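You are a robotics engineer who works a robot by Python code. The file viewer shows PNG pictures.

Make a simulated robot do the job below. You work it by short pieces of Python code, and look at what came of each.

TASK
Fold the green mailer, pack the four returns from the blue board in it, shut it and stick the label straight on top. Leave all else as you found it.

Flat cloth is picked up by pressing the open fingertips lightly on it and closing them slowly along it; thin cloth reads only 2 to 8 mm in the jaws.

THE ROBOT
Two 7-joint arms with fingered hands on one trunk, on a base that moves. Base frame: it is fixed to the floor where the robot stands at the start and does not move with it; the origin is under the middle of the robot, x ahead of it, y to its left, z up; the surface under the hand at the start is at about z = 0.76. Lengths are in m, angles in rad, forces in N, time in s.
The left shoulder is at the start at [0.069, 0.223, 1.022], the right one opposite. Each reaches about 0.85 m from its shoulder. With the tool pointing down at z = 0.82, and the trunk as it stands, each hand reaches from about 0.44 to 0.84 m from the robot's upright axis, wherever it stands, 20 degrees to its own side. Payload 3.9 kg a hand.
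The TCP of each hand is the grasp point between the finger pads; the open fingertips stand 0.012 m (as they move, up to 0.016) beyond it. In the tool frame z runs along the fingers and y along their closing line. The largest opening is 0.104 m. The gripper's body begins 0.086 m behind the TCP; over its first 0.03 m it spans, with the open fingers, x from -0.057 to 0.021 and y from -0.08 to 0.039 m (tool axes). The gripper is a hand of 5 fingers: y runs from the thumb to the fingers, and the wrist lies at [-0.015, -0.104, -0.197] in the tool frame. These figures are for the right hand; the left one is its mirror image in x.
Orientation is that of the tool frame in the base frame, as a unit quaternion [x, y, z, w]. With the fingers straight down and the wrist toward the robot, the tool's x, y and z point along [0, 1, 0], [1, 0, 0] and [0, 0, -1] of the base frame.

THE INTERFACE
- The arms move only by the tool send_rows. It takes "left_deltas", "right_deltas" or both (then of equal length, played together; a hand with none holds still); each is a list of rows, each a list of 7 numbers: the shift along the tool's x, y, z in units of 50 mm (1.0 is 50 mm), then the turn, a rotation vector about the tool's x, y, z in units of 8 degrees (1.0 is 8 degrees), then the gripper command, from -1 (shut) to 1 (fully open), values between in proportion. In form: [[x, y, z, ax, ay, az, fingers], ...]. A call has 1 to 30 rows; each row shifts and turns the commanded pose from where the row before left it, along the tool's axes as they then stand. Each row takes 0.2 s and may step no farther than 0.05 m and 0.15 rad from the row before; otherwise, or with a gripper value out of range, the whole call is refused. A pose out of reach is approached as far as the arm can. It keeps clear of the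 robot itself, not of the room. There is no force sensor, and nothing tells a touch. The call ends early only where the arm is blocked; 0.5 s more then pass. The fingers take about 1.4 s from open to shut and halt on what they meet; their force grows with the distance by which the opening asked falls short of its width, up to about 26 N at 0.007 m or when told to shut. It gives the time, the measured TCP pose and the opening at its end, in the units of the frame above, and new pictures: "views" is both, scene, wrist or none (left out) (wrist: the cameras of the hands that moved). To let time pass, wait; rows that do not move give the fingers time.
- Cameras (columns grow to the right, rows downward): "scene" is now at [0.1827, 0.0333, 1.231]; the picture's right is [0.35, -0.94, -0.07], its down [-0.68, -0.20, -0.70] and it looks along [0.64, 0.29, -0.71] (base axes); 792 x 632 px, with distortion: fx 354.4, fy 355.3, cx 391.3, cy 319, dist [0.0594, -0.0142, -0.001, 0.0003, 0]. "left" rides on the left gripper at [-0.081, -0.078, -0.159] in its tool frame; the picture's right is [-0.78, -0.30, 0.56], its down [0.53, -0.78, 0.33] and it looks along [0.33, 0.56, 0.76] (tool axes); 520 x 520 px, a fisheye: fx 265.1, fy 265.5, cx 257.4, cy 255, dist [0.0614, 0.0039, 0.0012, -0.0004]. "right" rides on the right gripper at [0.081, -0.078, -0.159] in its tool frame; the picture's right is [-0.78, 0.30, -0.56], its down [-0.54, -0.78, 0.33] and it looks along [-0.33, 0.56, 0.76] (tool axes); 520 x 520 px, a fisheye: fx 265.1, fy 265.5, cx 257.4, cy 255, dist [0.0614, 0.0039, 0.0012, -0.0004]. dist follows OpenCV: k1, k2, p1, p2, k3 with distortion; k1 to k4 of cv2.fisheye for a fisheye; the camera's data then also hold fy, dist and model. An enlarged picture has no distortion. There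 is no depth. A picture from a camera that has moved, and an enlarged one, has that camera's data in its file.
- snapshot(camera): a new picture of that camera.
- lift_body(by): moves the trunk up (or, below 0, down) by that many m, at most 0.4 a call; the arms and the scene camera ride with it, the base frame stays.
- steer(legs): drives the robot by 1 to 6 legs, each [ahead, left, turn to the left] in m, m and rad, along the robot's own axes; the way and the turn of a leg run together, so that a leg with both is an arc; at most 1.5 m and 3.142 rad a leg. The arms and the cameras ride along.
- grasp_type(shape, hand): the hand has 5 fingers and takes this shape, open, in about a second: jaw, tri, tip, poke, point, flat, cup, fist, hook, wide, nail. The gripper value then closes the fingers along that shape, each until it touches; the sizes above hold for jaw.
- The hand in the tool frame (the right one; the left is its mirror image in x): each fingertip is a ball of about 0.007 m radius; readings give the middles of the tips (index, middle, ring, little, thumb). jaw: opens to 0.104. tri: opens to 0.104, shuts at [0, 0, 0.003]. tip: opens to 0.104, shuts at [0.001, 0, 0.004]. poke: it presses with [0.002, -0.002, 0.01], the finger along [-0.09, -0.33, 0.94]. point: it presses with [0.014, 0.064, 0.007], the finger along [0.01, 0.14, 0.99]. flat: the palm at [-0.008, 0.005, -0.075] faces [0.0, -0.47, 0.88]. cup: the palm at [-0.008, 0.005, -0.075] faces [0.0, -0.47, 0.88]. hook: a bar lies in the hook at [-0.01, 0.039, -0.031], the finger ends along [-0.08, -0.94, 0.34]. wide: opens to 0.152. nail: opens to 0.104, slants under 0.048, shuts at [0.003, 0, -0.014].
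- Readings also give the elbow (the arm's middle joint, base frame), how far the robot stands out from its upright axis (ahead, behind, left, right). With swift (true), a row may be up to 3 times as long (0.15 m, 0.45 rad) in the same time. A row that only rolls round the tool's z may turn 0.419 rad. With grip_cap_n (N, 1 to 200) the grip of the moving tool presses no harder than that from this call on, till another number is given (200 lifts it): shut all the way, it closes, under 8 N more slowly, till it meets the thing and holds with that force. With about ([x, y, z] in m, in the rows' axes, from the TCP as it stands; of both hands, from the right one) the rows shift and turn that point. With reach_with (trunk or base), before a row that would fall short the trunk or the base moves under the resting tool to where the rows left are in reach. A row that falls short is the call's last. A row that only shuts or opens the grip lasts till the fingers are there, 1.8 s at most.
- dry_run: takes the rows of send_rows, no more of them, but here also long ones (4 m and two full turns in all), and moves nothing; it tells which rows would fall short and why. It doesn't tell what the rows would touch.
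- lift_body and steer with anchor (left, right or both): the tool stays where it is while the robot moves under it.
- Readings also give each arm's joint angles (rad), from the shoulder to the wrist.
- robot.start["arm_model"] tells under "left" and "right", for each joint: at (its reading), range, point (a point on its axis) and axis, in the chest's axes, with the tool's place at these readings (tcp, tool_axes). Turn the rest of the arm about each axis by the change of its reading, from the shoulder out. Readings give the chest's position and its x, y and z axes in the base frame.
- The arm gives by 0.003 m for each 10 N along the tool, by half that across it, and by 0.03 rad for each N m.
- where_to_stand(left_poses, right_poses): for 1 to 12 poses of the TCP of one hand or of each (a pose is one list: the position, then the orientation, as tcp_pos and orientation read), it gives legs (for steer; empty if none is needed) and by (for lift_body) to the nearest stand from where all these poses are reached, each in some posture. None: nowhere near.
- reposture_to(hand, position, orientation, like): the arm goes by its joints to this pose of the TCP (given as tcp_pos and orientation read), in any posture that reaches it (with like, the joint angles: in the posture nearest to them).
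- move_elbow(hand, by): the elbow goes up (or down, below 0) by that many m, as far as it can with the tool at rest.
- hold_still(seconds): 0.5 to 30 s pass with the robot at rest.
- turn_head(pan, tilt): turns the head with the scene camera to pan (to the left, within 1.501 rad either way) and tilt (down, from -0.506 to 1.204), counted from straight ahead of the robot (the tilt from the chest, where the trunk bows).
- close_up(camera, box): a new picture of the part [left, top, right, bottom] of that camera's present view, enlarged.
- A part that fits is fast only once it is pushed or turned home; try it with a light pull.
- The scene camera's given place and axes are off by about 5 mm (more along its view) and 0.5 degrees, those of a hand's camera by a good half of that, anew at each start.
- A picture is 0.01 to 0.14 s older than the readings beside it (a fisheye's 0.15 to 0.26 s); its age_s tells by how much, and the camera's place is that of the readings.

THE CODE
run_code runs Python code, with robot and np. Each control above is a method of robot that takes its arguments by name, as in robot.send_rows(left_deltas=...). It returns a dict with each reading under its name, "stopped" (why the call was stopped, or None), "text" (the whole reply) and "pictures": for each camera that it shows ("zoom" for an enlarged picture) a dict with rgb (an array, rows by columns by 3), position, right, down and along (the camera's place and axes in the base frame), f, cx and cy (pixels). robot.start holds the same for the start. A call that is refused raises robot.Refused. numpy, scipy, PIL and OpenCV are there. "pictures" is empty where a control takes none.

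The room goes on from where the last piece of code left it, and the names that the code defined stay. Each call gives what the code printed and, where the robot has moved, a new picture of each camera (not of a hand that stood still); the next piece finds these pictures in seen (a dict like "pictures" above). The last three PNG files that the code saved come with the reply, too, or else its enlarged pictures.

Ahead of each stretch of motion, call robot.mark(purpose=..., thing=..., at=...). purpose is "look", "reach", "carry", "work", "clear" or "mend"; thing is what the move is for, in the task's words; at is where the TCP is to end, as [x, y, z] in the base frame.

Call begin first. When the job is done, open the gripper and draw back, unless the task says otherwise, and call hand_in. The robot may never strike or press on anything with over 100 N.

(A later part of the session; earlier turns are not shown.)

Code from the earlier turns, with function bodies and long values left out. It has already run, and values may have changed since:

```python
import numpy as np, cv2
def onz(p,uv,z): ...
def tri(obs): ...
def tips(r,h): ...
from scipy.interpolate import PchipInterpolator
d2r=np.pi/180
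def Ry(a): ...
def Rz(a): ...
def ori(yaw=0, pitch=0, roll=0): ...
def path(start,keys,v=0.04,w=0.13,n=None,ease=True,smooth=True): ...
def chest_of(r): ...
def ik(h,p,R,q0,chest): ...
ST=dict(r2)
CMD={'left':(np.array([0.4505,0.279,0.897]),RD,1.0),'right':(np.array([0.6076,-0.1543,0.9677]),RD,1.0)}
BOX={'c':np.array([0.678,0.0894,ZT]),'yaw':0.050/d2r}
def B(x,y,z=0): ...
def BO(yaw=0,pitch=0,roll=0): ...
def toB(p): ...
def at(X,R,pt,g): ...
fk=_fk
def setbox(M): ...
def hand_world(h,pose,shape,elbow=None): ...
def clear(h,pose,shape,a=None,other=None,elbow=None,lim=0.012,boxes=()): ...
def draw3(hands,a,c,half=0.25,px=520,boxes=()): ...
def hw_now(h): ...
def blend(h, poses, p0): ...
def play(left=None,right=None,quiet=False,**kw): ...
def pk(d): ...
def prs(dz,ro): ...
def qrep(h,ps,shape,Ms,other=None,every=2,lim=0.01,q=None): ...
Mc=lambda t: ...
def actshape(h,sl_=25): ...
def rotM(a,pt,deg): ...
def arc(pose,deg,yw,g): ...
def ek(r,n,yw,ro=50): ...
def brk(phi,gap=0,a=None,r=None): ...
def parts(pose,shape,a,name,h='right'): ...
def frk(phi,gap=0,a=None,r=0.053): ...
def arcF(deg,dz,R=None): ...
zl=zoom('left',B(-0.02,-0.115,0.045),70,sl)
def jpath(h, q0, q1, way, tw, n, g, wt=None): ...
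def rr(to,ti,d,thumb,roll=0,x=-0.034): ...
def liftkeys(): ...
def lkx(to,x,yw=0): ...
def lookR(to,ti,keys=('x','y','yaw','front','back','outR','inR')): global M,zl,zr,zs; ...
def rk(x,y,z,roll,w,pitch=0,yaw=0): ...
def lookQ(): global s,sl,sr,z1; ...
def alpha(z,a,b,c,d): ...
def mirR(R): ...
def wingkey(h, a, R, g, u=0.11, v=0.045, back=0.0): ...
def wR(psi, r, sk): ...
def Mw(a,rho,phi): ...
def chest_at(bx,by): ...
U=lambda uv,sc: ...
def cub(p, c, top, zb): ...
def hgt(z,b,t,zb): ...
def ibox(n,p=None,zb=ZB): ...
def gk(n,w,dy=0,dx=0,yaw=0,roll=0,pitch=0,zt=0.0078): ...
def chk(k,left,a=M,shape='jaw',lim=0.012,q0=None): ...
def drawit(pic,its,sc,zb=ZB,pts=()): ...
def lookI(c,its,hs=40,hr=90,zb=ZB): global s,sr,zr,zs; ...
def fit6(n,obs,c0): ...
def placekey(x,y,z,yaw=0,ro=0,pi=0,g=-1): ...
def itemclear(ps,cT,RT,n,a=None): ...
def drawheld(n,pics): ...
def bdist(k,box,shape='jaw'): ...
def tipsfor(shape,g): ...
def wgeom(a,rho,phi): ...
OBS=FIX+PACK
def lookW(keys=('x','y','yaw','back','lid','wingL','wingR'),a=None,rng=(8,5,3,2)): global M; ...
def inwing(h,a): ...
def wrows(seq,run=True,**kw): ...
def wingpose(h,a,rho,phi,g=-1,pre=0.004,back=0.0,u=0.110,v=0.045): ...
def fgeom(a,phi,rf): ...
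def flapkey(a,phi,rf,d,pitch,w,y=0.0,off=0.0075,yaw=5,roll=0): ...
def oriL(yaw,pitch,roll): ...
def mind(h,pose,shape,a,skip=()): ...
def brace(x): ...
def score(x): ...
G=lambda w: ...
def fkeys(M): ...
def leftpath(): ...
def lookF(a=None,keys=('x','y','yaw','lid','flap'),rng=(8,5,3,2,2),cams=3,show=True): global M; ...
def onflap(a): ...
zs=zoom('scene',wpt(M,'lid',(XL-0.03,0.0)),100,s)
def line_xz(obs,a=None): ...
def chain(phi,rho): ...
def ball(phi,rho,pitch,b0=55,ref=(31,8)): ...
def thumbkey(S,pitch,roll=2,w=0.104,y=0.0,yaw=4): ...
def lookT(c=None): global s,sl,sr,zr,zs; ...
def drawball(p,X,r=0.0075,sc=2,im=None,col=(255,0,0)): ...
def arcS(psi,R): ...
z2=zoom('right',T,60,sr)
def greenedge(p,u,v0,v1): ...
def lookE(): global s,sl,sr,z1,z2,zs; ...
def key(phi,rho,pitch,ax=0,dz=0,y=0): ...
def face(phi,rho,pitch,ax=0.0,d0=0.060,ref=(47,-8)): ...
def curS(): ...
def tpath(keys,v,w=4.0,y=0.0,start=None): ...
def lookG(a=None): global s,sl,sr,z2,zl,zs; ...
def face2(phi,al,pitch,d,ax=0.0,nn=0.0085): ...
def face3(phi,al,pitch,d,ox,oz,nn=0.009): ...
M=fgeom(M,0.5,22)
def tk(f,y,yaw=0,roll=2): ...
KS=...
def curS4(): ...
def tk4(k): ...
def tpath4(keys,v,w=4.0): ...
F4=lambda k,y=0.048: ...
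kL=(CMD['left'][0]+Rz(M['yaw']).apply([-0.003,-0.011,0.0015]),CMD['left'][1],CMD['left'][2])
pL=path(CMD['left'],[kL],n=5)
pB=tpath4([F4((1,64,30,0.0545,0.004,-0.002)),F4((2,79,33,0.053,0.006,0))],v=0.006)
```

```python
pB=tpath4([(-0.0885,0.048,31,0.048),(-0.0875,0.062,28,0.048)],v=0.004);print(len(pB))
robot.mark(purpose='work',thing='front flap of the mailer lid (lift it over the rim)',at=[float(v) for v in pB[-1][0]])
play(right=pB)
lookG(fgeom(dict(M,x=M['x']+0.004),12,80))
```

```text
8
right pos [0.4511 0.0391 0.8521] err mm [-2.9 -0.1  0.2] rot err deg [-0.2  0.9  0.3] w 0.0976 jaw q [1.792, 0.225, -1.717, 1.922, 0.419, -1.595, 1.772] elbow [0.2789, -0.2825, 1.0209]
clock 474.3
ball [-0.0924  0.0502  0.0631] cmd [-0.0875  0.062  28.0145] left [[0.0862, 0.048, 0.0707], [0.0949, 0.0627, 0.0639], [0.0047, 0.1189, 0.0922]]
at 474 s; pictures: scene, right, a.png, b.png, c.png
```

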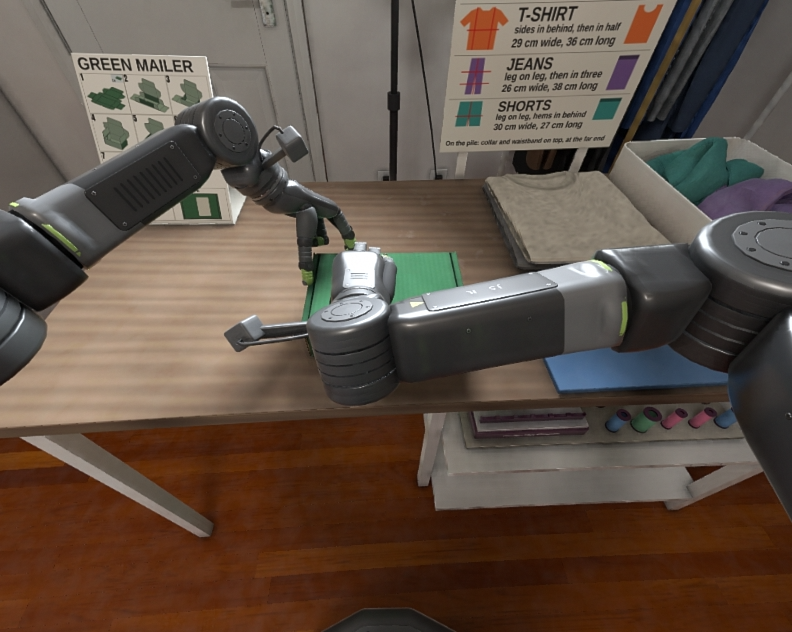

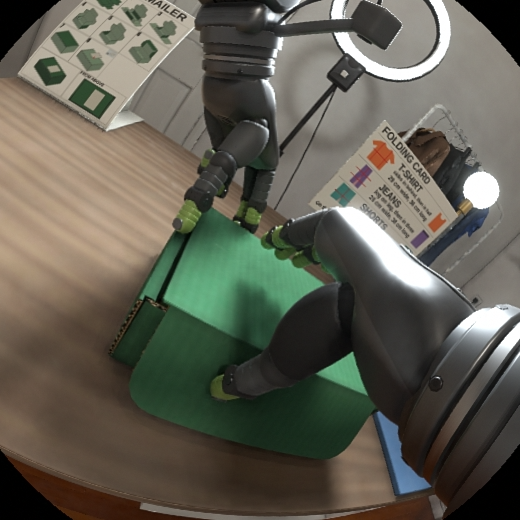

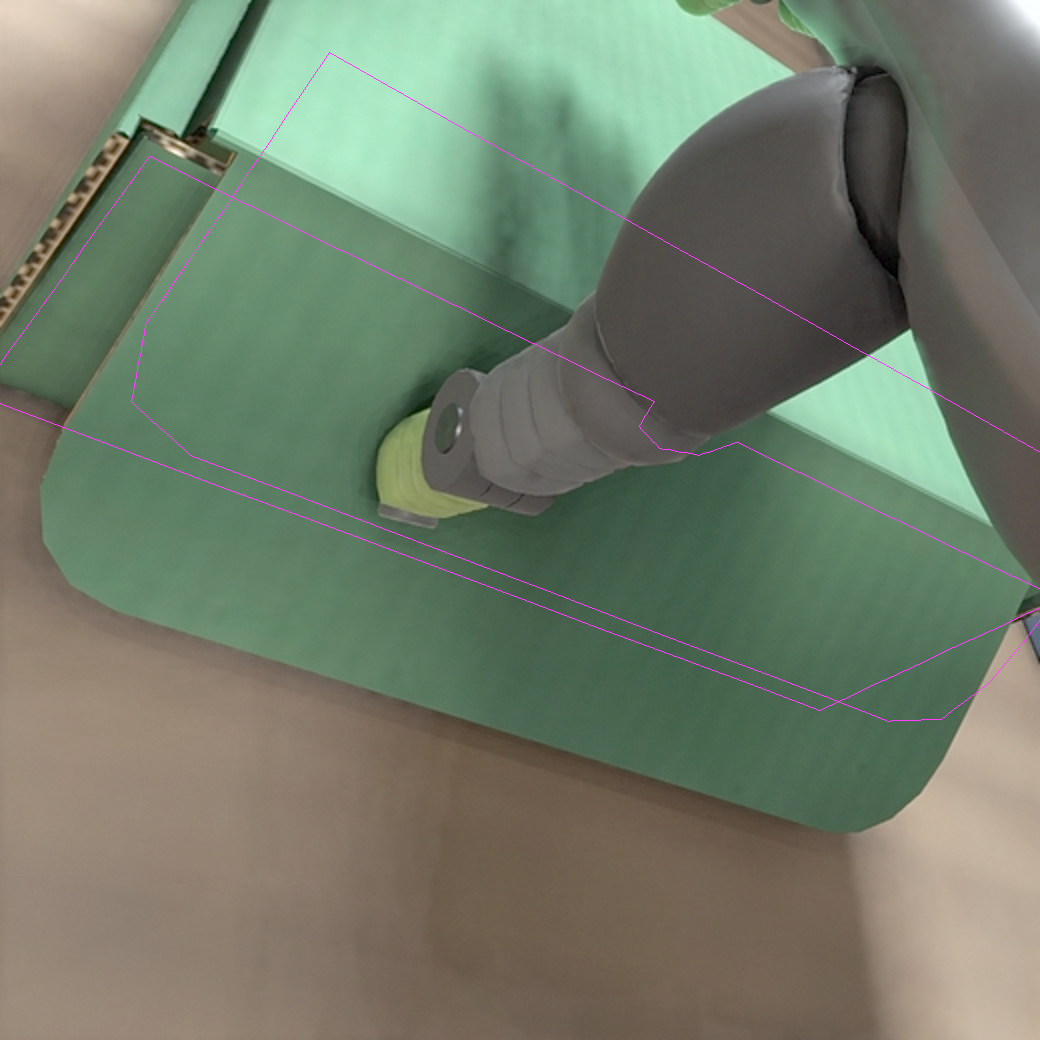

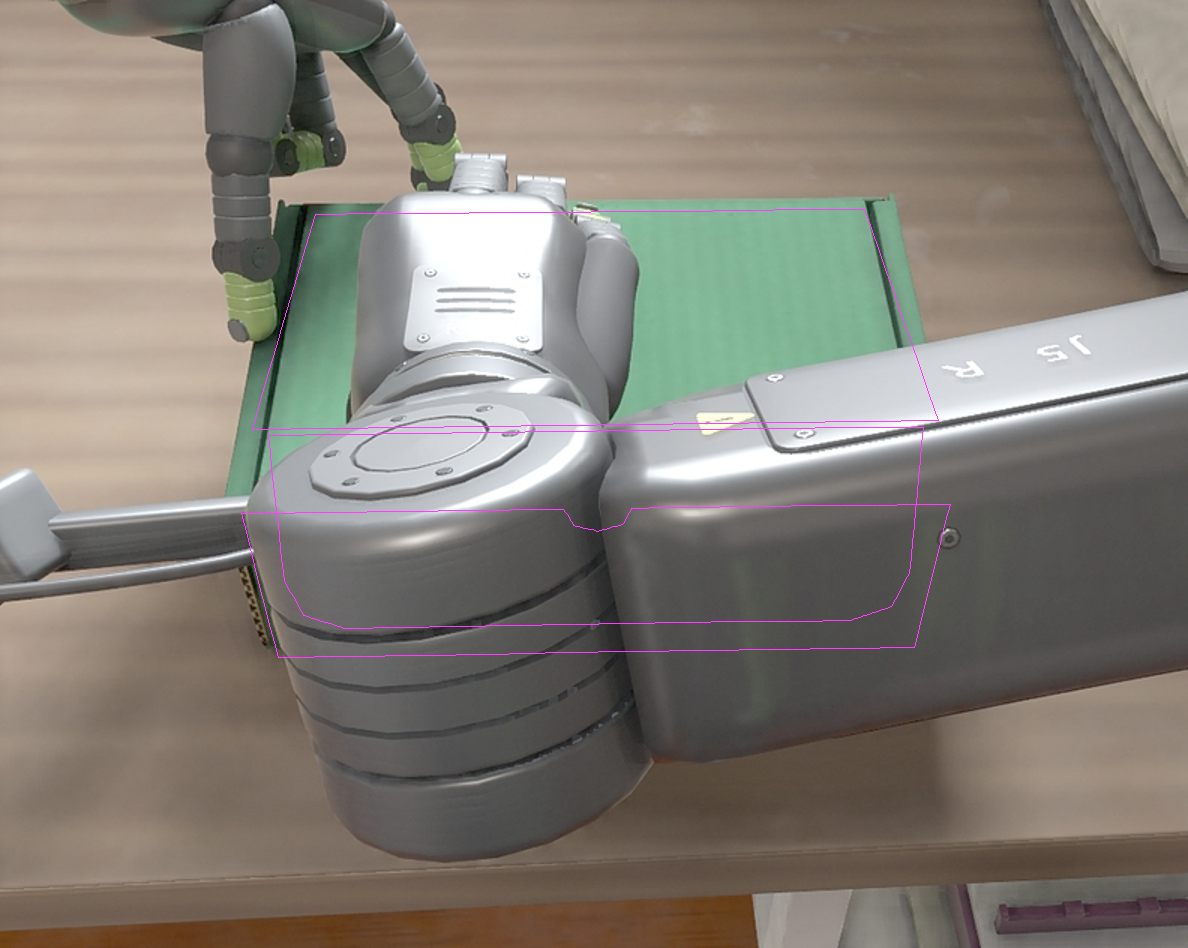

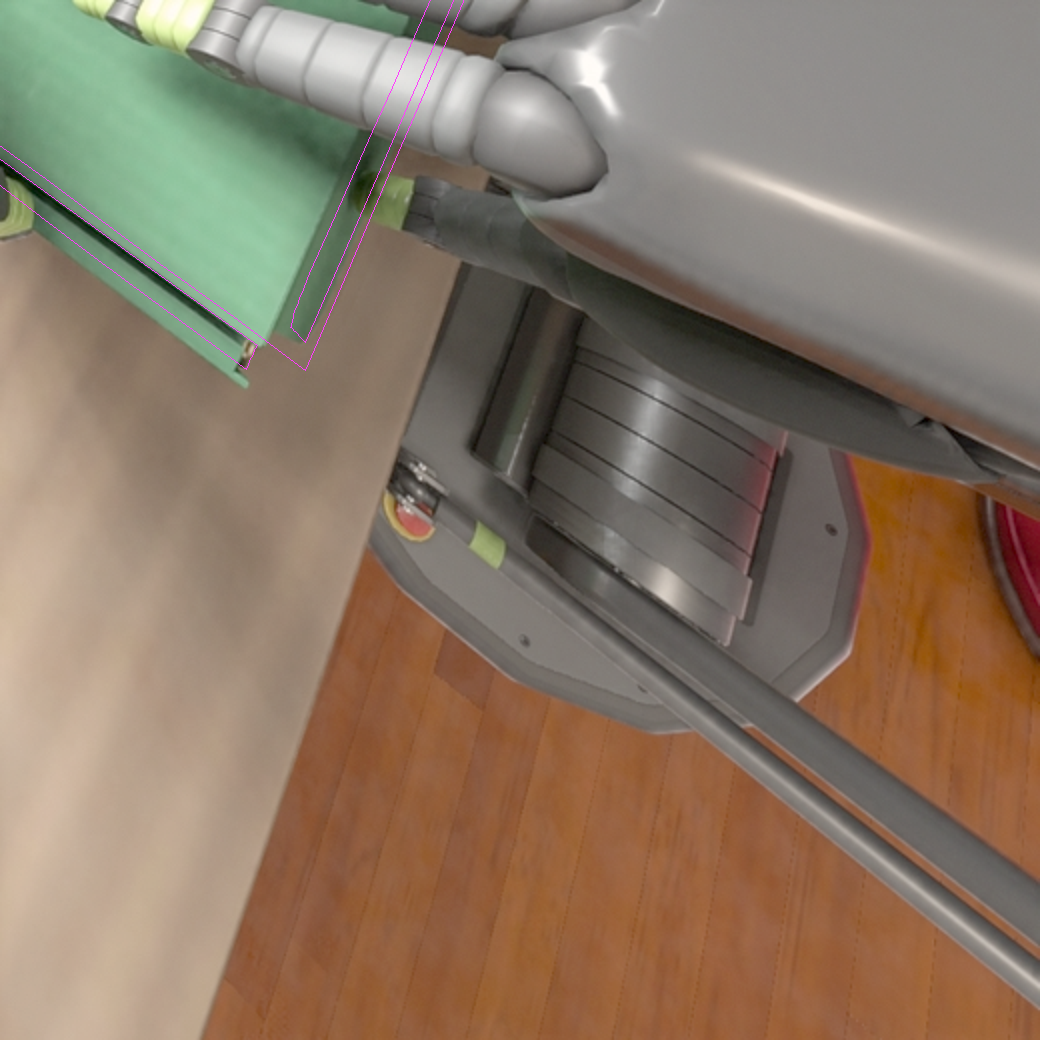

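```python
pB=tpath4([(-0.108,0.074,24,0.048),(-0.125,0.105,19,0.048),(-0.124,0.150,15,0.048),(-0.110,0.195,12,0.048)],v=[0.01,0.014,0.018,0.018]);print(len(pB))
for p in pB[::2]: print(clear('right',p,'jaw',None,other=hw_now('left')))
robot.mark(purpose='mend',thing='mailer lid (flap caught on the rim; let the lid rise)',at=[float(v) for v in pB[-1][0]])
play(right=pB)
lookG(fgeom(dict(M,x=M['x']+0.005),25,25))
```

```text
12





OTHER:i1-cam 25
right pos [0.4393 0.039  0.9702] err mm [ 1.6 -0.6  0.8] rot err deg [-0.2  0.2  0.1] w 0.0977 jaw q [1.974, 0.225, -1.407, 1.772, 0.944, -1.651, 1.471] elbow [0.2769, -0.2821, 1.092]
clock 477.2
ball [-0.1073  0.0471  0.1972] cmd [-0.11    0.195  12.0071] left [[0.0825, 0.0473, 0.0695], [0.0914, 0.0619, 0.0626], [0.0021, 0.1192, 0.0915]]
at 480 s; pictures: scene, right, left, a.png, b.png, c.png
```

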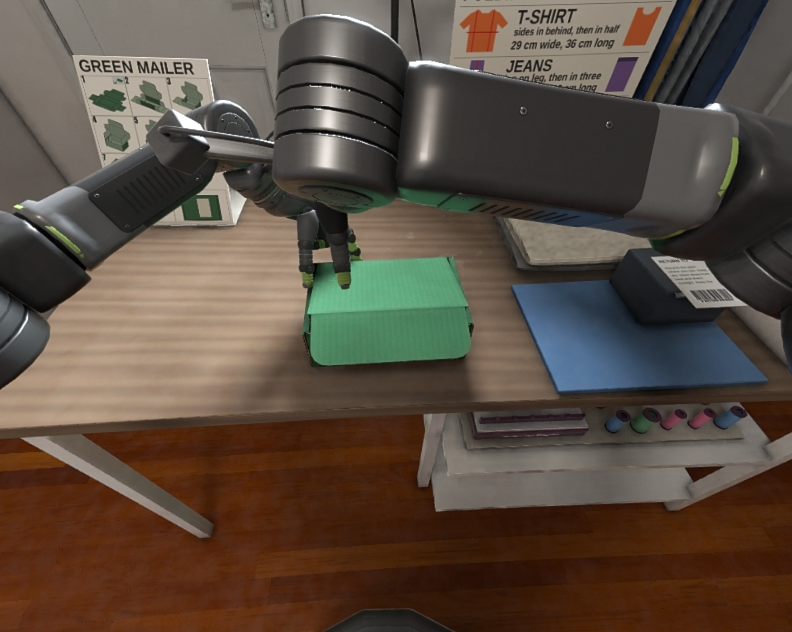

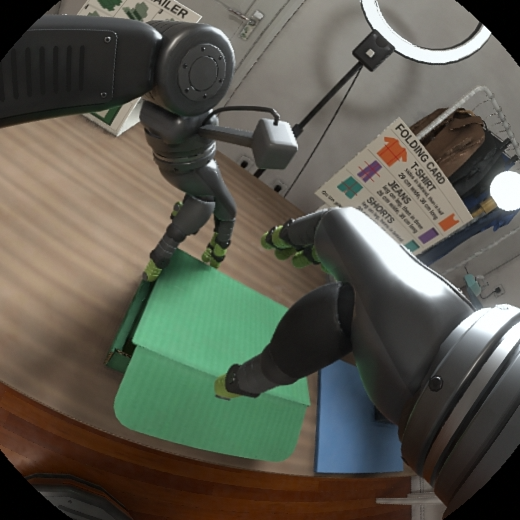

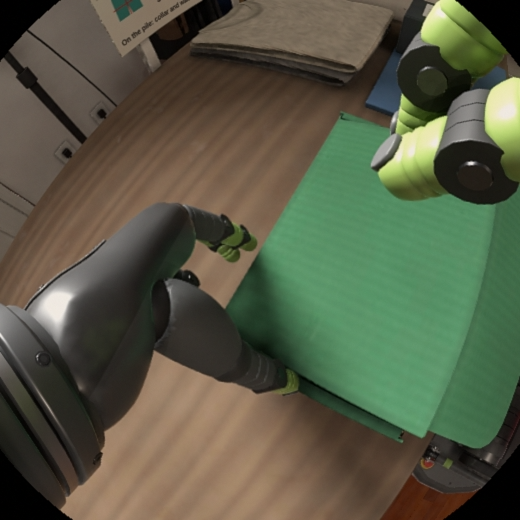

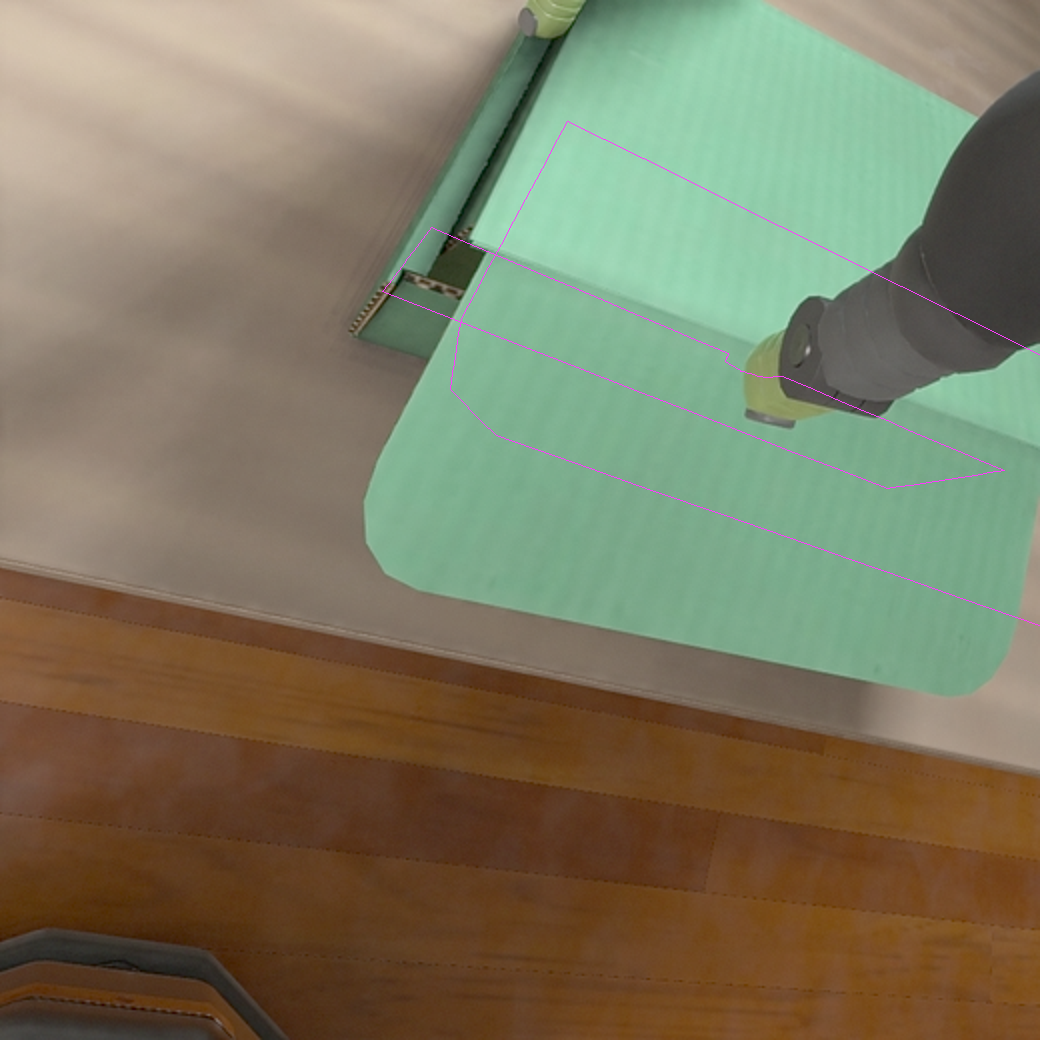

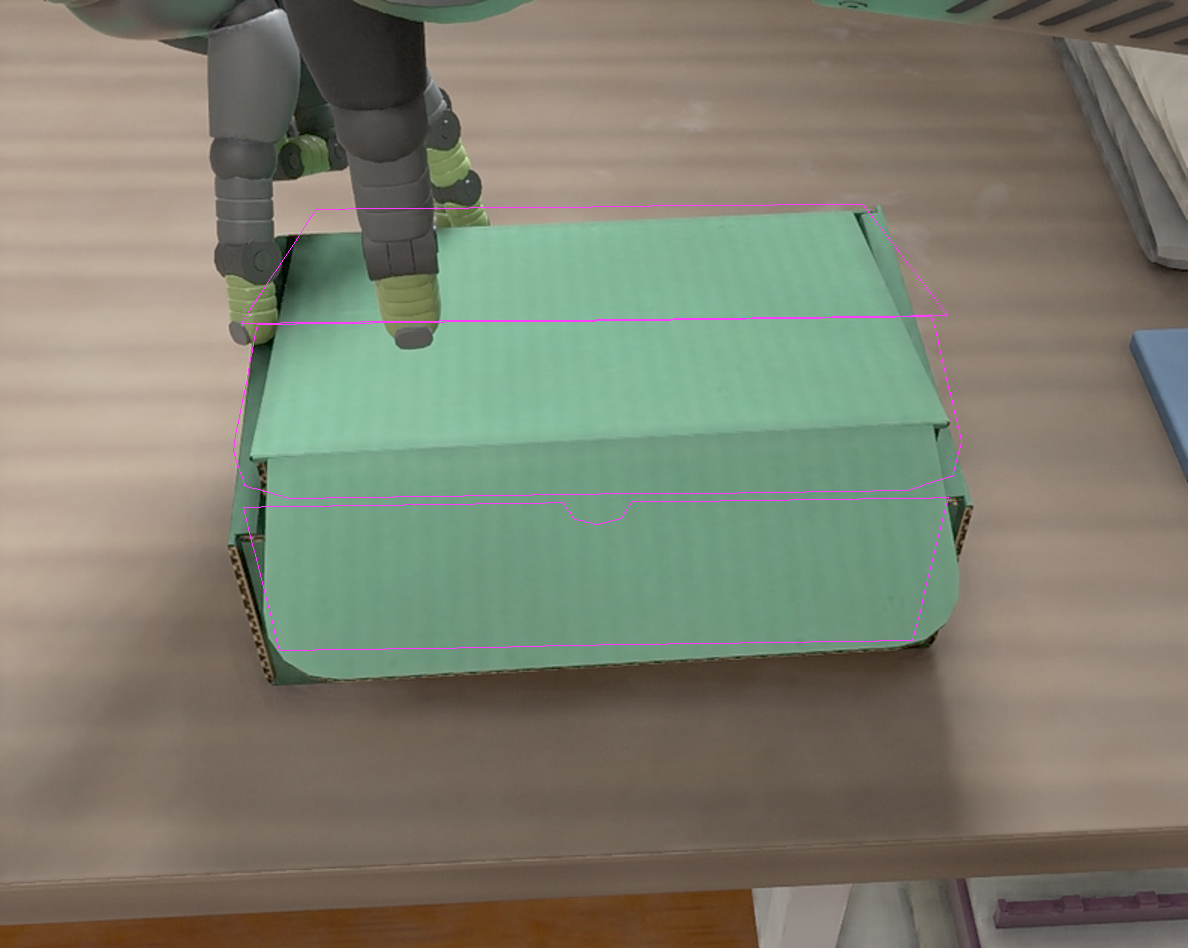

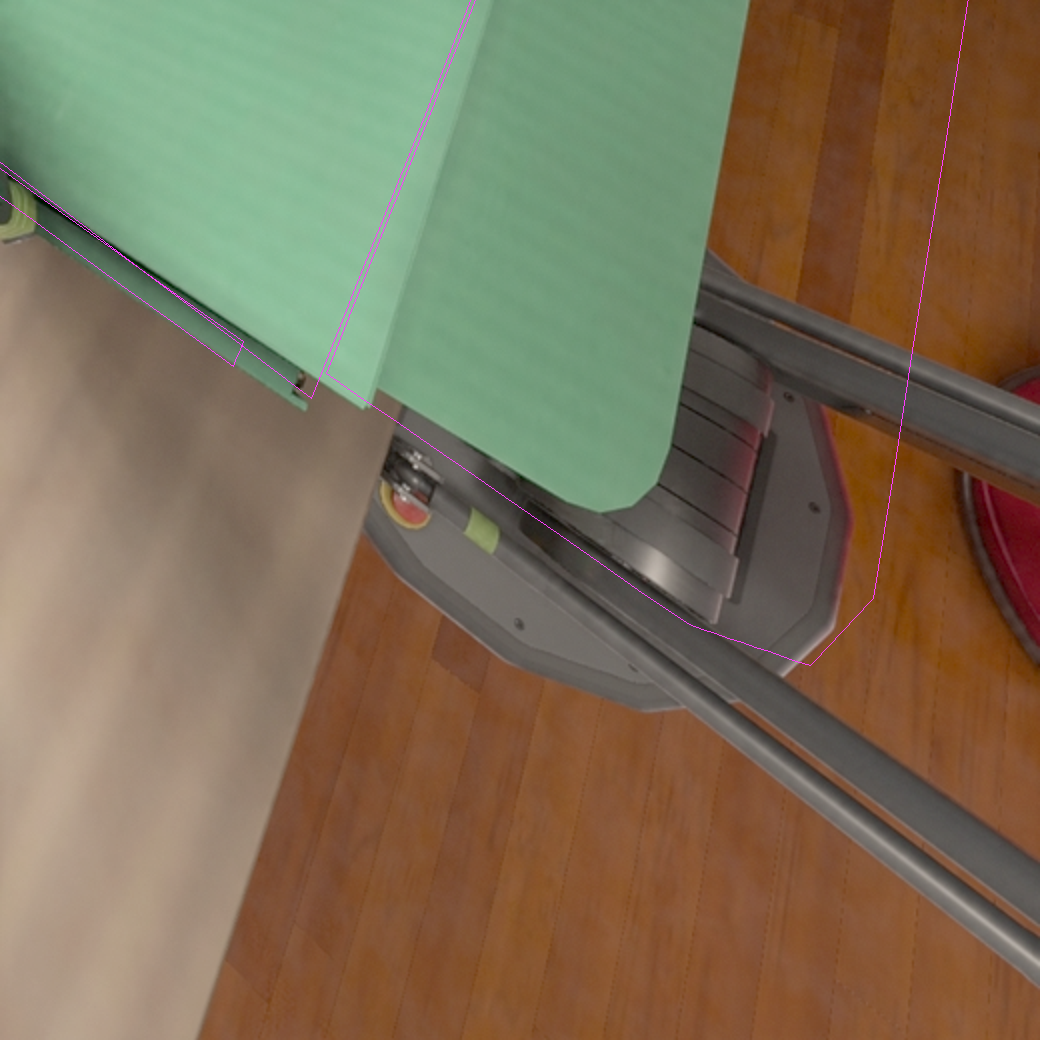

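```python
BRc=onz(zs,U((854,212),1.5),0.8422);BLc=onz(zs,U((294,235),1.5),0.8422);print(BLc,BRc,np.linalg.norm(BLc-BRc))
yaw=np.arctan2((BRc-BLc)[0],-(BRc-BLc)[1])/d2r;c=(BLc+BRc)/2-Rz(yaw).apply([0.0745,0,0]);print(yaw,c)
M=dict(M,x=c[0],y=c[1],yaw=yaw);setbox(M)
FLc,e=tri([(z2,U((473,239),2)),(zs,U((253,456),1.5)),(zl,U((366,404),2))]);print('lid corner L',toB(FLc),e)
X,e=tri([(z2,U((386,286),2)),(zs,U((230,547),1.5)),(zl,U((305,410),2))]);print('outer wall top front L',toB(X),e)
tp=line_xz([(zs,U((400,677),1.5)),(zs,U((820,653),1.5)),(z2,U((500,607),2)),(z2,U((900,687),2)),(zl,U((690,340),2)),(zl,U((740,57),2))]);print('tip',tp)
cr=toB(FLc)[[0,2]];v=cr-[0.0743,0.0822];phi=np.arctan2(v[1],-v[0])/d2r;v=tp[0]-cr;al=np.arctan2(v[1],-v[0])/d2r;print('phi',phi,'flap dir',al,np.hypot(*v))
M=fgeom(M,phi,phi-al)
print('left',toB(tips(ST,'left'))[[0,1,4]].round(4).tolist())
```

```text
[0.5529 0.107  0.8422] [ 0.566  -0.1092  0.8422] 0.21666681263381762
3.4547710010000983 [ 0.4851 -0.0056  0.8422]
lid corner L [-0.0705  0.1067  0.1134] [0.0008, 0.0004, 0.0008]
outer wall top front L [-0.0786  0.119   0.0799] [0.0011, 0.0008, 0.0006]
tip (array([-0.1402,  0.0923]), array([ 0.3,  0.4, -0.7, -0.2,  0.2,  0.4]))
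phi 12.176417365542445 flap dir -16.90104427508385 0.07284708385255832
left [[0.0895, 0.0411, 0.0695], [0.0991, 0.0552, 0.0626], [0.0128, 0.1169, 0.0915]]
at 480 s; pictures: none, as the robot has not moved
```

```python
HG=np.array([0.0745,0.081])
kL=(CMD['left'][0]+Rz(M['yaw']).apply([-0.0062,0.002,0.0]),CMD['left'][1],CMD['left'][2])
YT=0.043
KS=[(12.2,17,6,0.062,0,0.014),(12.2,18,6,0.062,0,0),(12.5,32,12,0.0612,0.005,-0.001),(13,46,18,0.060,0.011,-0.001)]
for k in KS+[(13,62,22,0.058,0.012,0),(14,72,24,0.057,0.012,0),(22,70,19,0.056,0.012,0.001),(33,68,13,0.055,0.012,0.002),(33,78,13,0.054,0.012,0.002),(24,83,15,0.053,0.012,0)]:
    f=F4(k,YT);f0=F4((*k[:4],0,k[5]),YT);print(k,f.round(4),clear('right',tk4(f0),'jaw',fgeom(M,k[0],k[0]+k[1]),lim=0.015),'||',clear('right',tk4(f),'jaw',None,other=hand_world('left',kL,'tri')))
pB=tpath4([F4(k,YT) for k in KS],v=[0.022,0.008,0.006,0.006]);print(len(pB))
pL=path(CMD['left'],[kL],n=4)
robot.mark(purpose='work',thing='front flap of the mailer lid (fold)',at=[float(v) for v in pB[-1][0]])
play(left=pL,right=pB)
lookG(fgeom(dict(M,x=M['x']+0.003),12,58))
```

```text
(12.2, 17, 6, 0.062, 0, 0.014) [-0.1329  0.1169  6.      0.043 ] flap:t3 14 || 
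(12.2, 18, 6, 0.062, 0, 0) [-0.1327  0.1018  6.      0.043 ] lid:m3 4,i3 5,r3 7 | flap:t3 1 || 
(12.5, 32, 12, 0.0612, 0.005, -0.001) [-0.1224  0.0874 12.      0.043 ] lid:m3 2,i3 4,r3 6 | flap:t3 -0 || 
(13, 46, 18, 0.06, 0.011, -0.001) [-0.1076  0.0766 18.      0.043 ] lid:m3 4,i3 5,r3 7 | flap:t3 0 || 
(13, 62, 22, 0.058, 0.012, 0) [-0.0937  0.0675 22.      0.043 ] lid:m3 5,i3 6,r3 8 | flap:t3 1 || 
(14, 72, 24, 0.057, 0.012, 0) [-0.0841  0.0656 24.      0.043 ] front:t3 11 | lid:m3 7,i3 9,r3 11 | flap:t3 0 || 
(22, 70, 19, 0.056, 0.012, 0.001) [-0.0791  0.0882 19.      0.043 ] front:t3 9 | lid:m3 13,i3 14 | flap:t3 1 || 
(33, 68, 13, 0.055, 0.012, 0.002) [-0.0672  0.1164 13.      0.043 ] flap:t3 1 || OTHER:i3-i1 34
(33, 78, 13, 0.054, 0.012, 0.002) [-0.0583  0.1131 13.      0.043 ] flap:t3 1 || OTHER:i3-i1 25
(24, 83, 15, 0.053, 0.012, 0) [-0.0648  0.09   15.      0.043 ] front:t3 2 | lid:m3 12,t2 13,i3 13 | flap:t3 0,t2 5 || OTHER:i3-i1 30
13
left pos [0.5296 0.0817 0.8428] err mm [ 0.  -0.   0.1] rot err deg [-0.2  0.1 -0. ] w 0.0936 tri q [1.707, 0.426, -1.349, 1.007, 1.77, -1.272, 0.075] elbow [0.2666, 0.3317, 1.0049]
right pos [0.4317 0.0331 0.8575] err mm [ 0.3 -0.4  0.5] rot err deg [-0.1  0.1  0.3] w 0.0942 jaw q [1.782, 0.284, -1.6, 1.95, 0.604, -1.559, 1.639] elbow [0.2795, -0.2991, 1.0244]
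clock 484.1
ball [-0.105   0.043   0.0791] cmd [-0.1076  0.0766 18.0103] left [[0.0849, 0.0423, 0.0705], [0.0929, 0.0572, 0.0635], [0.0066, 0.1189, 0.0924]]
at 487 s; pictures: scene, right, left, a.png, b.png, c.png
```

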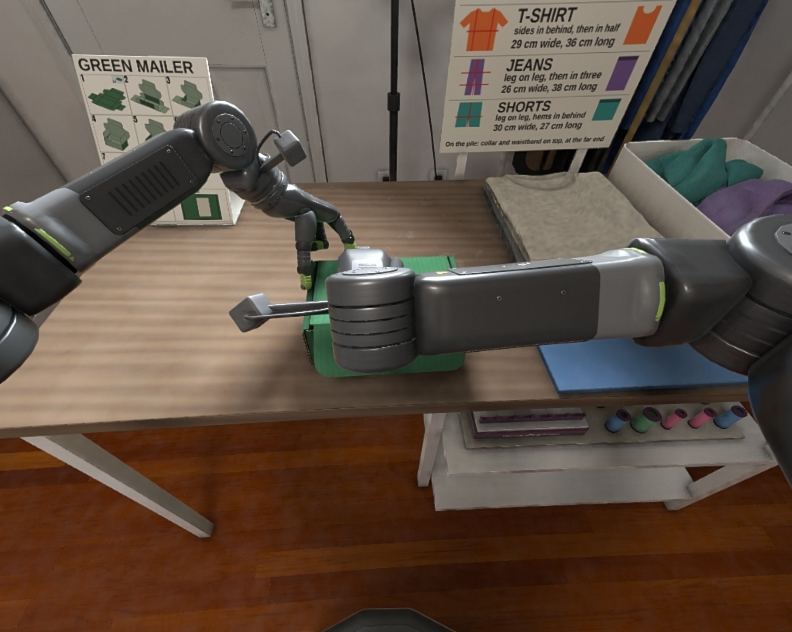

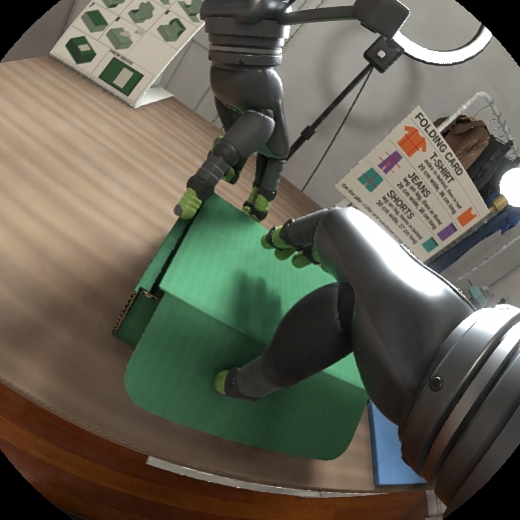

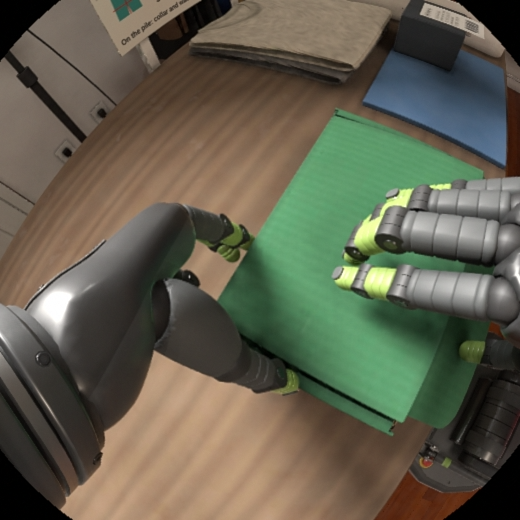

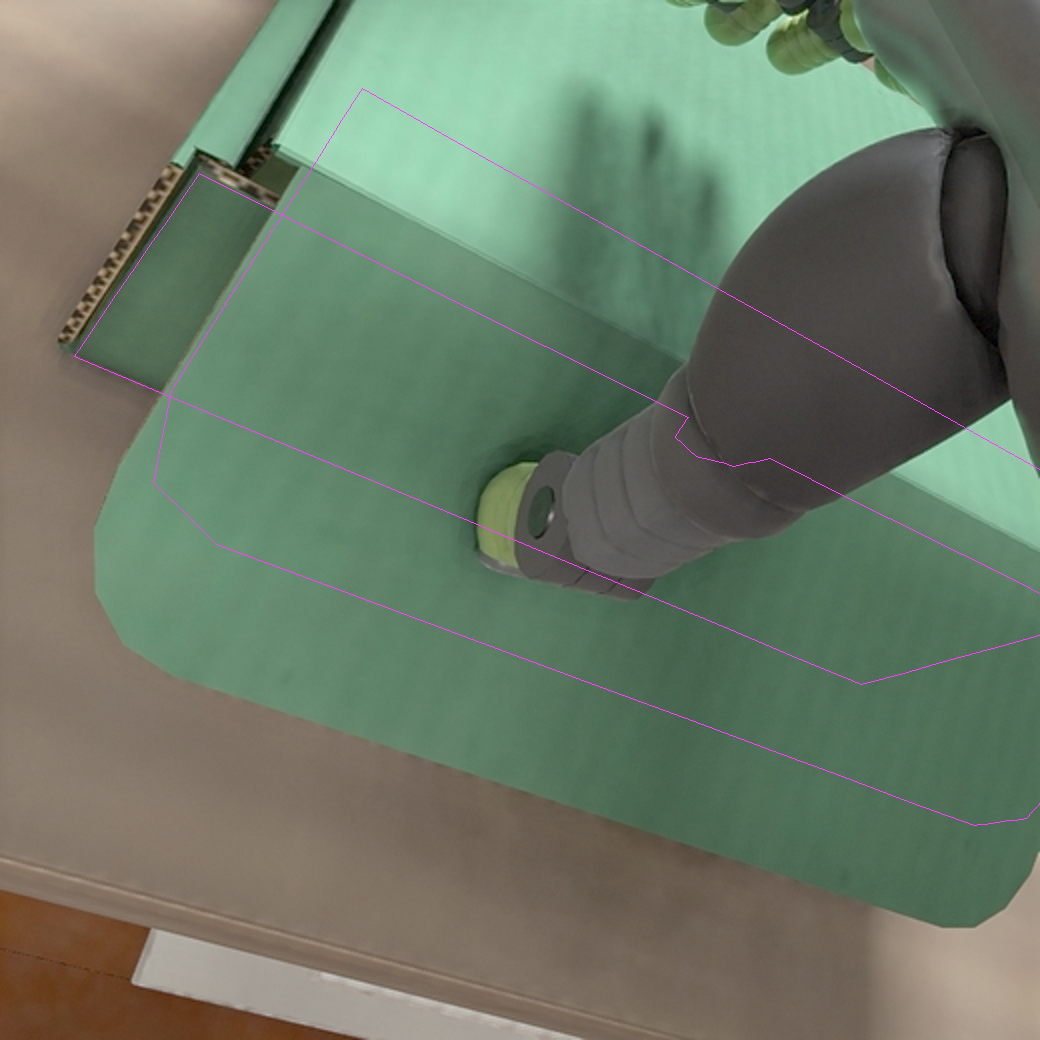

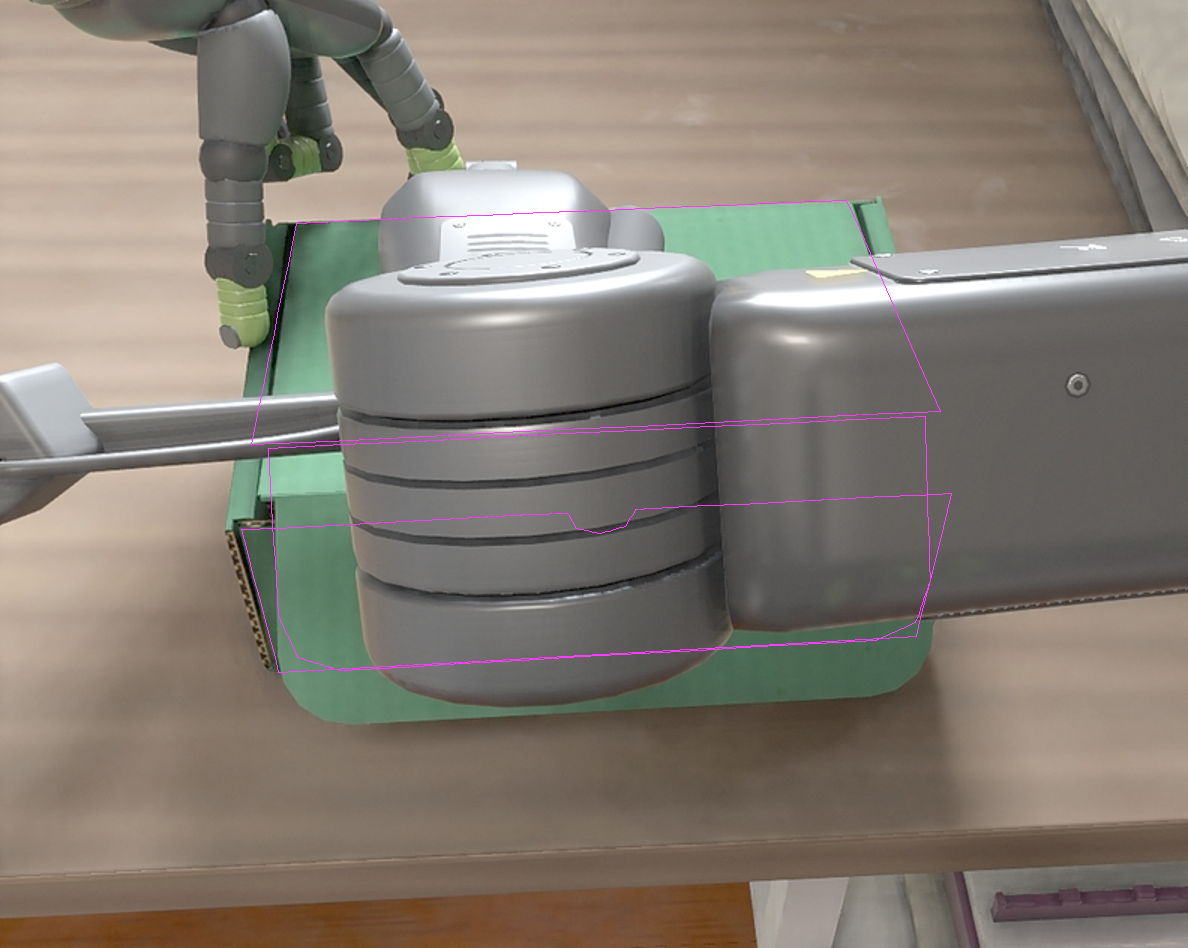

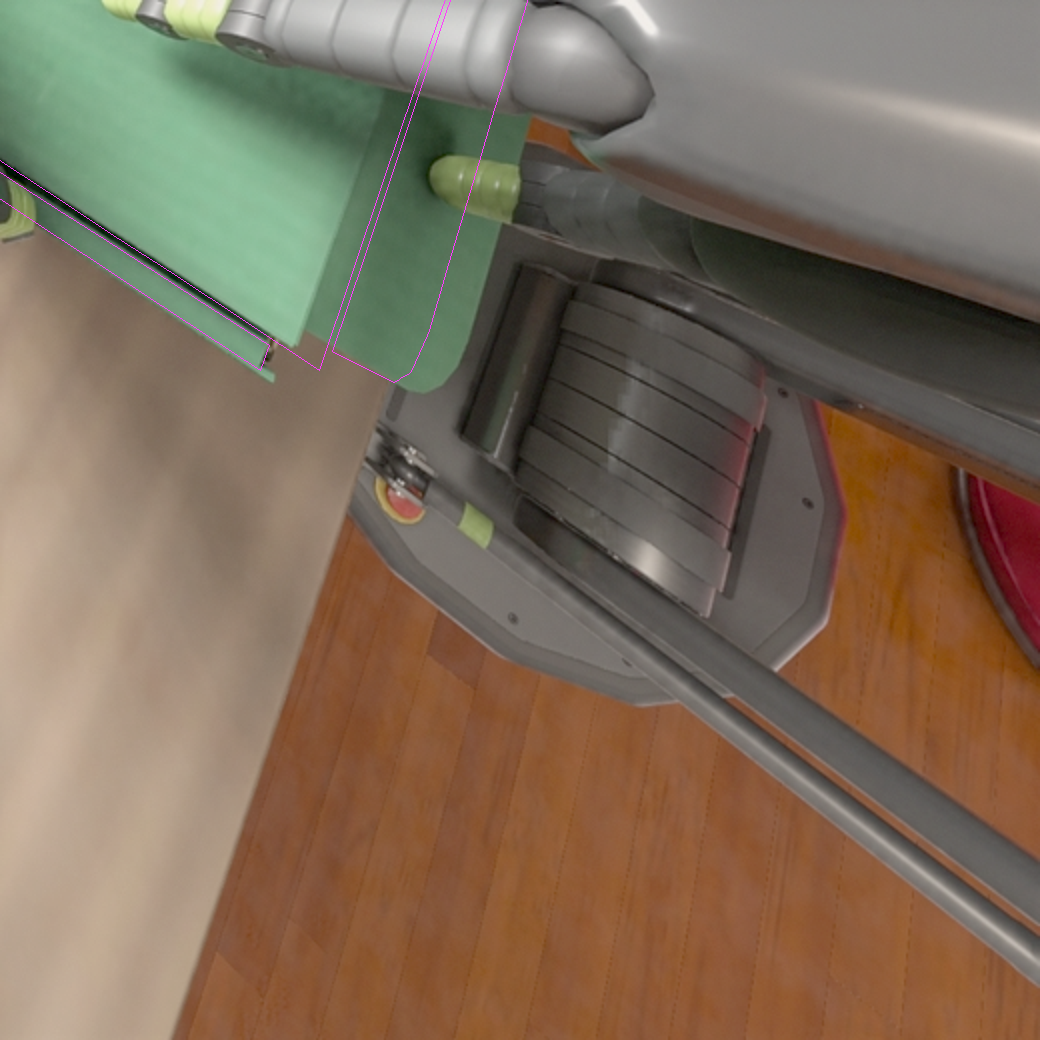

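```python
M=dict(M,x=M['x']+0.0025);setbox(M)
def pk(phi,al,pitch,w=0.0,d=0.058,back=0.0,y=0.048,yaw=0,ox=0,oz=0):
    C,t,n,T=chain(phi,phi+al);P=C+d*t+back*t+[ox,oz];R=BO(yaw,pitch,0)
    return at(B(P[0],y,P[1]),R,np.array([0,0,0.003]),G(w))
q=np.array(ST['right_joint angles']);ch=chest_of(ST)
for yaw in(0,15):
  q=np.array(ST['right_joint angles'])
  for k in[(11,19,50,0.08,0.058,0.05),(11,19,85,0.04,0.058,0.035),(11,19,85,0.0),(22,25,90,0),(33,38,98,0),(44,58,112,0),(44,66,120,0)]:
    p=pk(*k,yaw=yaw);q,e,er=ik('right',p[0],p[1],q,ch)
    print(yaw,k,p[0].round(3),q.round(2),'e%.0f'%(e*1000),fk('right',q,ch)[2][3].round(2),clear('right',p,'jaw',fgeom(M,k[0],k[0]+k[1]),other=hw_now('left'),elbow=fk('right',q,ch)[2][3],lim=0.02,boxes=OBS))
```

```text
0 (11, 19, 50, 0.08, 0.058, 0.05) [0.309 0.032 0.836] [ 2.25 -0.37 -2.32  2.3   0.65 -1.98  2.81] e1 [ 0.23 -0.09  1.15] flap:m3 16,i3 17,r3 20
0 (11, 19, 85, 0.04, 0.058, 0.035) [0.323 0.033 0.839] [ 2.26 -0.37 -2.5   2.3   0.36 -1.98  2.79] e16 [ 0.23 -0.1   1.15] flap:m3 19,i3 20
0 (11, 19, 85, 0.0) [0.356 0.035 0.851] [ 2.25 -0.37 -2.54  2.2   0.35 -1.98  2.78] e13 [ 0.24 -0.1   1.15] flap:t3 -3,i3 -1,m3 -1
0 (22, 25, 90, 0) [0.366 0.035 0.872] [ 2.31 -0.37 -2.54  2.19  0.35 -1.98  2.78] e13 [ 0.23 -0.1   1.16] flap:t3 -3,m3 -2,i3 -2
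0 (33, 38, 98, 0) [0.386 0.036 0.886] [ 2.31 -0.37 -2.54  2.12  0.36 -1.98  2.75] e15 [ 0.23 -0.1   1.16] flap:t3 -4,m3 -2,i3 -2
0 (44, 58, 112, 0) [0.419 0.038 0.894] [ 1.36  0.1  -2.04  1.45 -1.39 -1.98  1.91] e0 [ 0.26 -0.24  0.88] table:cuff -8 | front:t2 12 | flap:t3 -5,i3 -3,m3 -3
0 (44, 66, 120, 0) [0.426 0.039 0.89 ] [ 1.3   0.07 -1.99  1.26 -1.53 -1.98  2.  ] e0 [ 0.25 -0.23  0.86] table:cuff -35 | front:t2 -3 | flap:t3 -5,m3 -3,i3 -3
15 (11, 19, 50, 0.08, 0.058, 0.05) [0.309 0.031 0.836] [ 1.65  0.23 -2.09  2.4  -0.34 -1.92  1.88] e0 [ 0.28 -0.28  0.97] flap:m3 15,i3 17,r3 18
15 (11, 19, 85, 0.04, 0.058, 0.035) [0.323 0.032 0.839] [ 1.41  0.22 -2.26  2.03 -1.18 -1.98  1.86] e0 [ 0.26 -0.28  0.89] flap:m3 18,r3 18
15 (11, 19, 85, 0.0) [0.356 0.034 0.851] [ 1.46  0.25 -2.21  1.99 -1.11 -1.9   1.93] e0 [ 0.26 -0.29  0.91] flap:t3 -3,m3 -2,r3 -1
15 (22, 25, 90, 0) [0.366 0.034 0.872] [ 1.49  0.25 -2.19  1.96 -1.16 -1.9   1.94] e0 [ 0.26 -0.29  0.92] flap:t3 -3,m3 -3,r3 -2
15 (33, 38, 98, 0) [0.386 0.036 0.886] [ 1.5   0.22 -2.19  1.82 -1.23 -1.91  2.02] e0 [ 0.27 -0.28  0.92] flap:t3 -4,m3 -4,r3 -3
15 (44, 58, 112, 0) [0.419 0.038 0.894] [ 1.47  0.14 -2.19  1.5  -1.34 -1.97  2.18] e0 [ 0.27 -0.26  0.91] table:cuff -15 | front:t2 11 | flap:r3 -5,t3 -5,m3 -5
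15 (44, 66, 120, 0) [0.426 0.038 0.89 ] [ 1.38  0.11 -2.11  1.3  -1.49 -1.98  2.26] e0 [ 0.26 -0.25  0.88] table:cuff -46 | front:t2 -3 | flap:r3 -6,m3 -5,t3 -5
at 487 s; pictures: none, as the robot has not moved
```

```python
def PR(pitch,psi): return Rz(BOX['yaw'])*Ry(-(pitch-90))*Rz(psi)*ori(0,90,0)
def pk(phi,al,pitch,w=0.0,d=0.059,back=0.0,y=0.040,psi=22,ox=0,oz=0):
    C,t,n,T=chain(phi,phi+al);P=C+d*t+[ox,oz];R=PR(pitch,psi)
    k=at(B(P[0],y,P[1]),R,np.array([0,0,0.003]),G(w));return (k[0]-R.apply([0,0,back]),R,k[2])
for psi in(18,26):
  q=np.array([1.65,0.23,-2.09,2.4,-0.34,-1.92,1.88])
  for k in[(11,19,60,0.08,0.059,0.04),(11,19,85,0.04,0.059,0.03),(11,19,88,0.0),(24,24,90,0),(36,35,96,0),(47,48,103,0),(47,52,107,0)]:
    p=pk(*k,psi=psi,ox=0.008 if k[1]>20 else 0);q,e,er=ik('right',p[0],p[1],q,ch)
    print(psi,k,p[0].round(3),q.round(2),'e%.0f'%(e*1000),fk('right',q,ch)[2][3].round(2),clear('right',p,'jaw',fgeom(dict(M,x=M['x']+(0.004 if k[1]>20 else 0)),k[0],k[0]+k[1]),other=hw_now('left'),elbow=fk('right',q,ch)[2][3],lim=0.03,boxes=OBS))
p=pk(47,48,103,psi=22)
draw3([hw_now('left'),hand_world('right',p,'jaw')],fgeom(M,47,95),B(-0.1,0.0,0.1),0.25).save('/workdir/a.png')
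```

```text
18 (11, 19, 60, 0.08, 0.059, 0.04) [0.324 0.011 0.871] [ 1.67  0.32 -2.16  2.41 -0.59 -1.93  2.02] e0 [ 0.27 -0.31  0.98] 
18 (11, 19, 85, 0.04, 0.059, 0.03) [0.327 0.015 0.853] [ 1.5   0.27 -2.31  2.09 -1.16 -1.98  1.95] e0 [ 0.26 -0.3   0.92] flap:t3 21,m3 27
18 (11, 19, 88, 0.0) [0.355 0.026 0.85 ] [ 1.5   0.25 -2.29  1.97 -1.15 -1.93  2.02] e0 [ 0.27 -0.29  0.92] flap:t3 -3,m3 -2,r3 -2
18 (24, 24, 90, 0) [0.375 0.027 0.878] [ 1.57  0.27 -2.26  1.97 -1.12 -1.89  2.04] e0 [ 0.27 -0.3   0.94] flap:m3 -4,r3 -4,i3 -2
18 (36, 35, 96, 0) [0.396 0.028 0.894] [ 1.6   0.26 -2.25  1.87 -1.16 -1.88  2.09] e0 [ 0.27 -0.3   0.95] flap:m3 -6,r3 -5,i3 -3
18 (47, 48, 103, 0) [0.424 0.03  0.905] [ 1.61  0.23 -2.25  1.72 -1.21 -1.87  2.16] e0 [ 0.28 -0.29  0.96] table:wrist 6,cuff 10 | front:t2 27 | flap:r3 -7,m3 -7,i3 -4
18 (47, 52, 107, 0) [0.427 0.03  0.902] [ 1.59  0.21 -2.27  1.64 -1.26 -1.89  2.18] e0 [ 0.28 -0.28  0.95] table:wrist -8,cuff -6 | front:t2 19 | flap:r3 -7,m3 -7,i3 -4
26 (11, 19, 60, 0.08, 0.059, 0.04) [0.326 0.006 0.87 ] [ 1.71  0.43 -2.23  2.41 -0.7  -1.75  2.16] e0 [ 0.26 -0.35  0.99] 
26 (11, 19, 85, 0.04, 0.059, 0.03) [0.329 0.01  0.853] [ 1.59  0.31 -2.41  2.1  -1.18 -1.92  2.13] e0 [ 0.27 -0.31  0.95] flap:t3 20,r3 25,m3 26
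26 (11, 19, 88, 0.0) [0.355 0.025 0.85 ] [ 1.59  0.27 -2.38  1.98 -1.17 -1.89  2.18] e0 [ 0.27 -0.3   0.95] flap:r3 -3,m3 -3,t3 -3
26 (24, 24, 90, 0) [0.375 0.026 0.878] [ 1.65  0.29 -2.35  1.97 -1.14 -1.84  2.2 ] e0 [ 0.27 -0.31  0.97] flap:r3 -5,m3 -5,i3 -2
26 (36, 35, 96, 0) [0.397 0.028 0.894] [ 1.68  0.28 -2.34  1.88 -1.18 -1.83  2.24] e0 [ 0.28 -0.3   0.98] flap:r3 -7,m3 -6,l3 -3
26 (47, 48, 103, 0) [0.424 0.029 0.905] [ 1.68  0.25 -2.34  1.72 -1.23 -1.83  2.31] e0 [ 0.28 -0.3   0.98] table:wrist -7 | front:t2 26 | flap:r3 -7,m3 -7,l3 -5
26 (47, 52, 107, 0) [0.427 0.03  0.903] [ 1.66  0.23 -2.35  1.64 -1.28 -1.86  2.32] e0 [ 0.28 -0.29  0.97] table:wrist -20 | front:t2 18,t1 24 | flap:r3 -7,m3 -7,l3 -5
at 487 s; pictures: a.png
```

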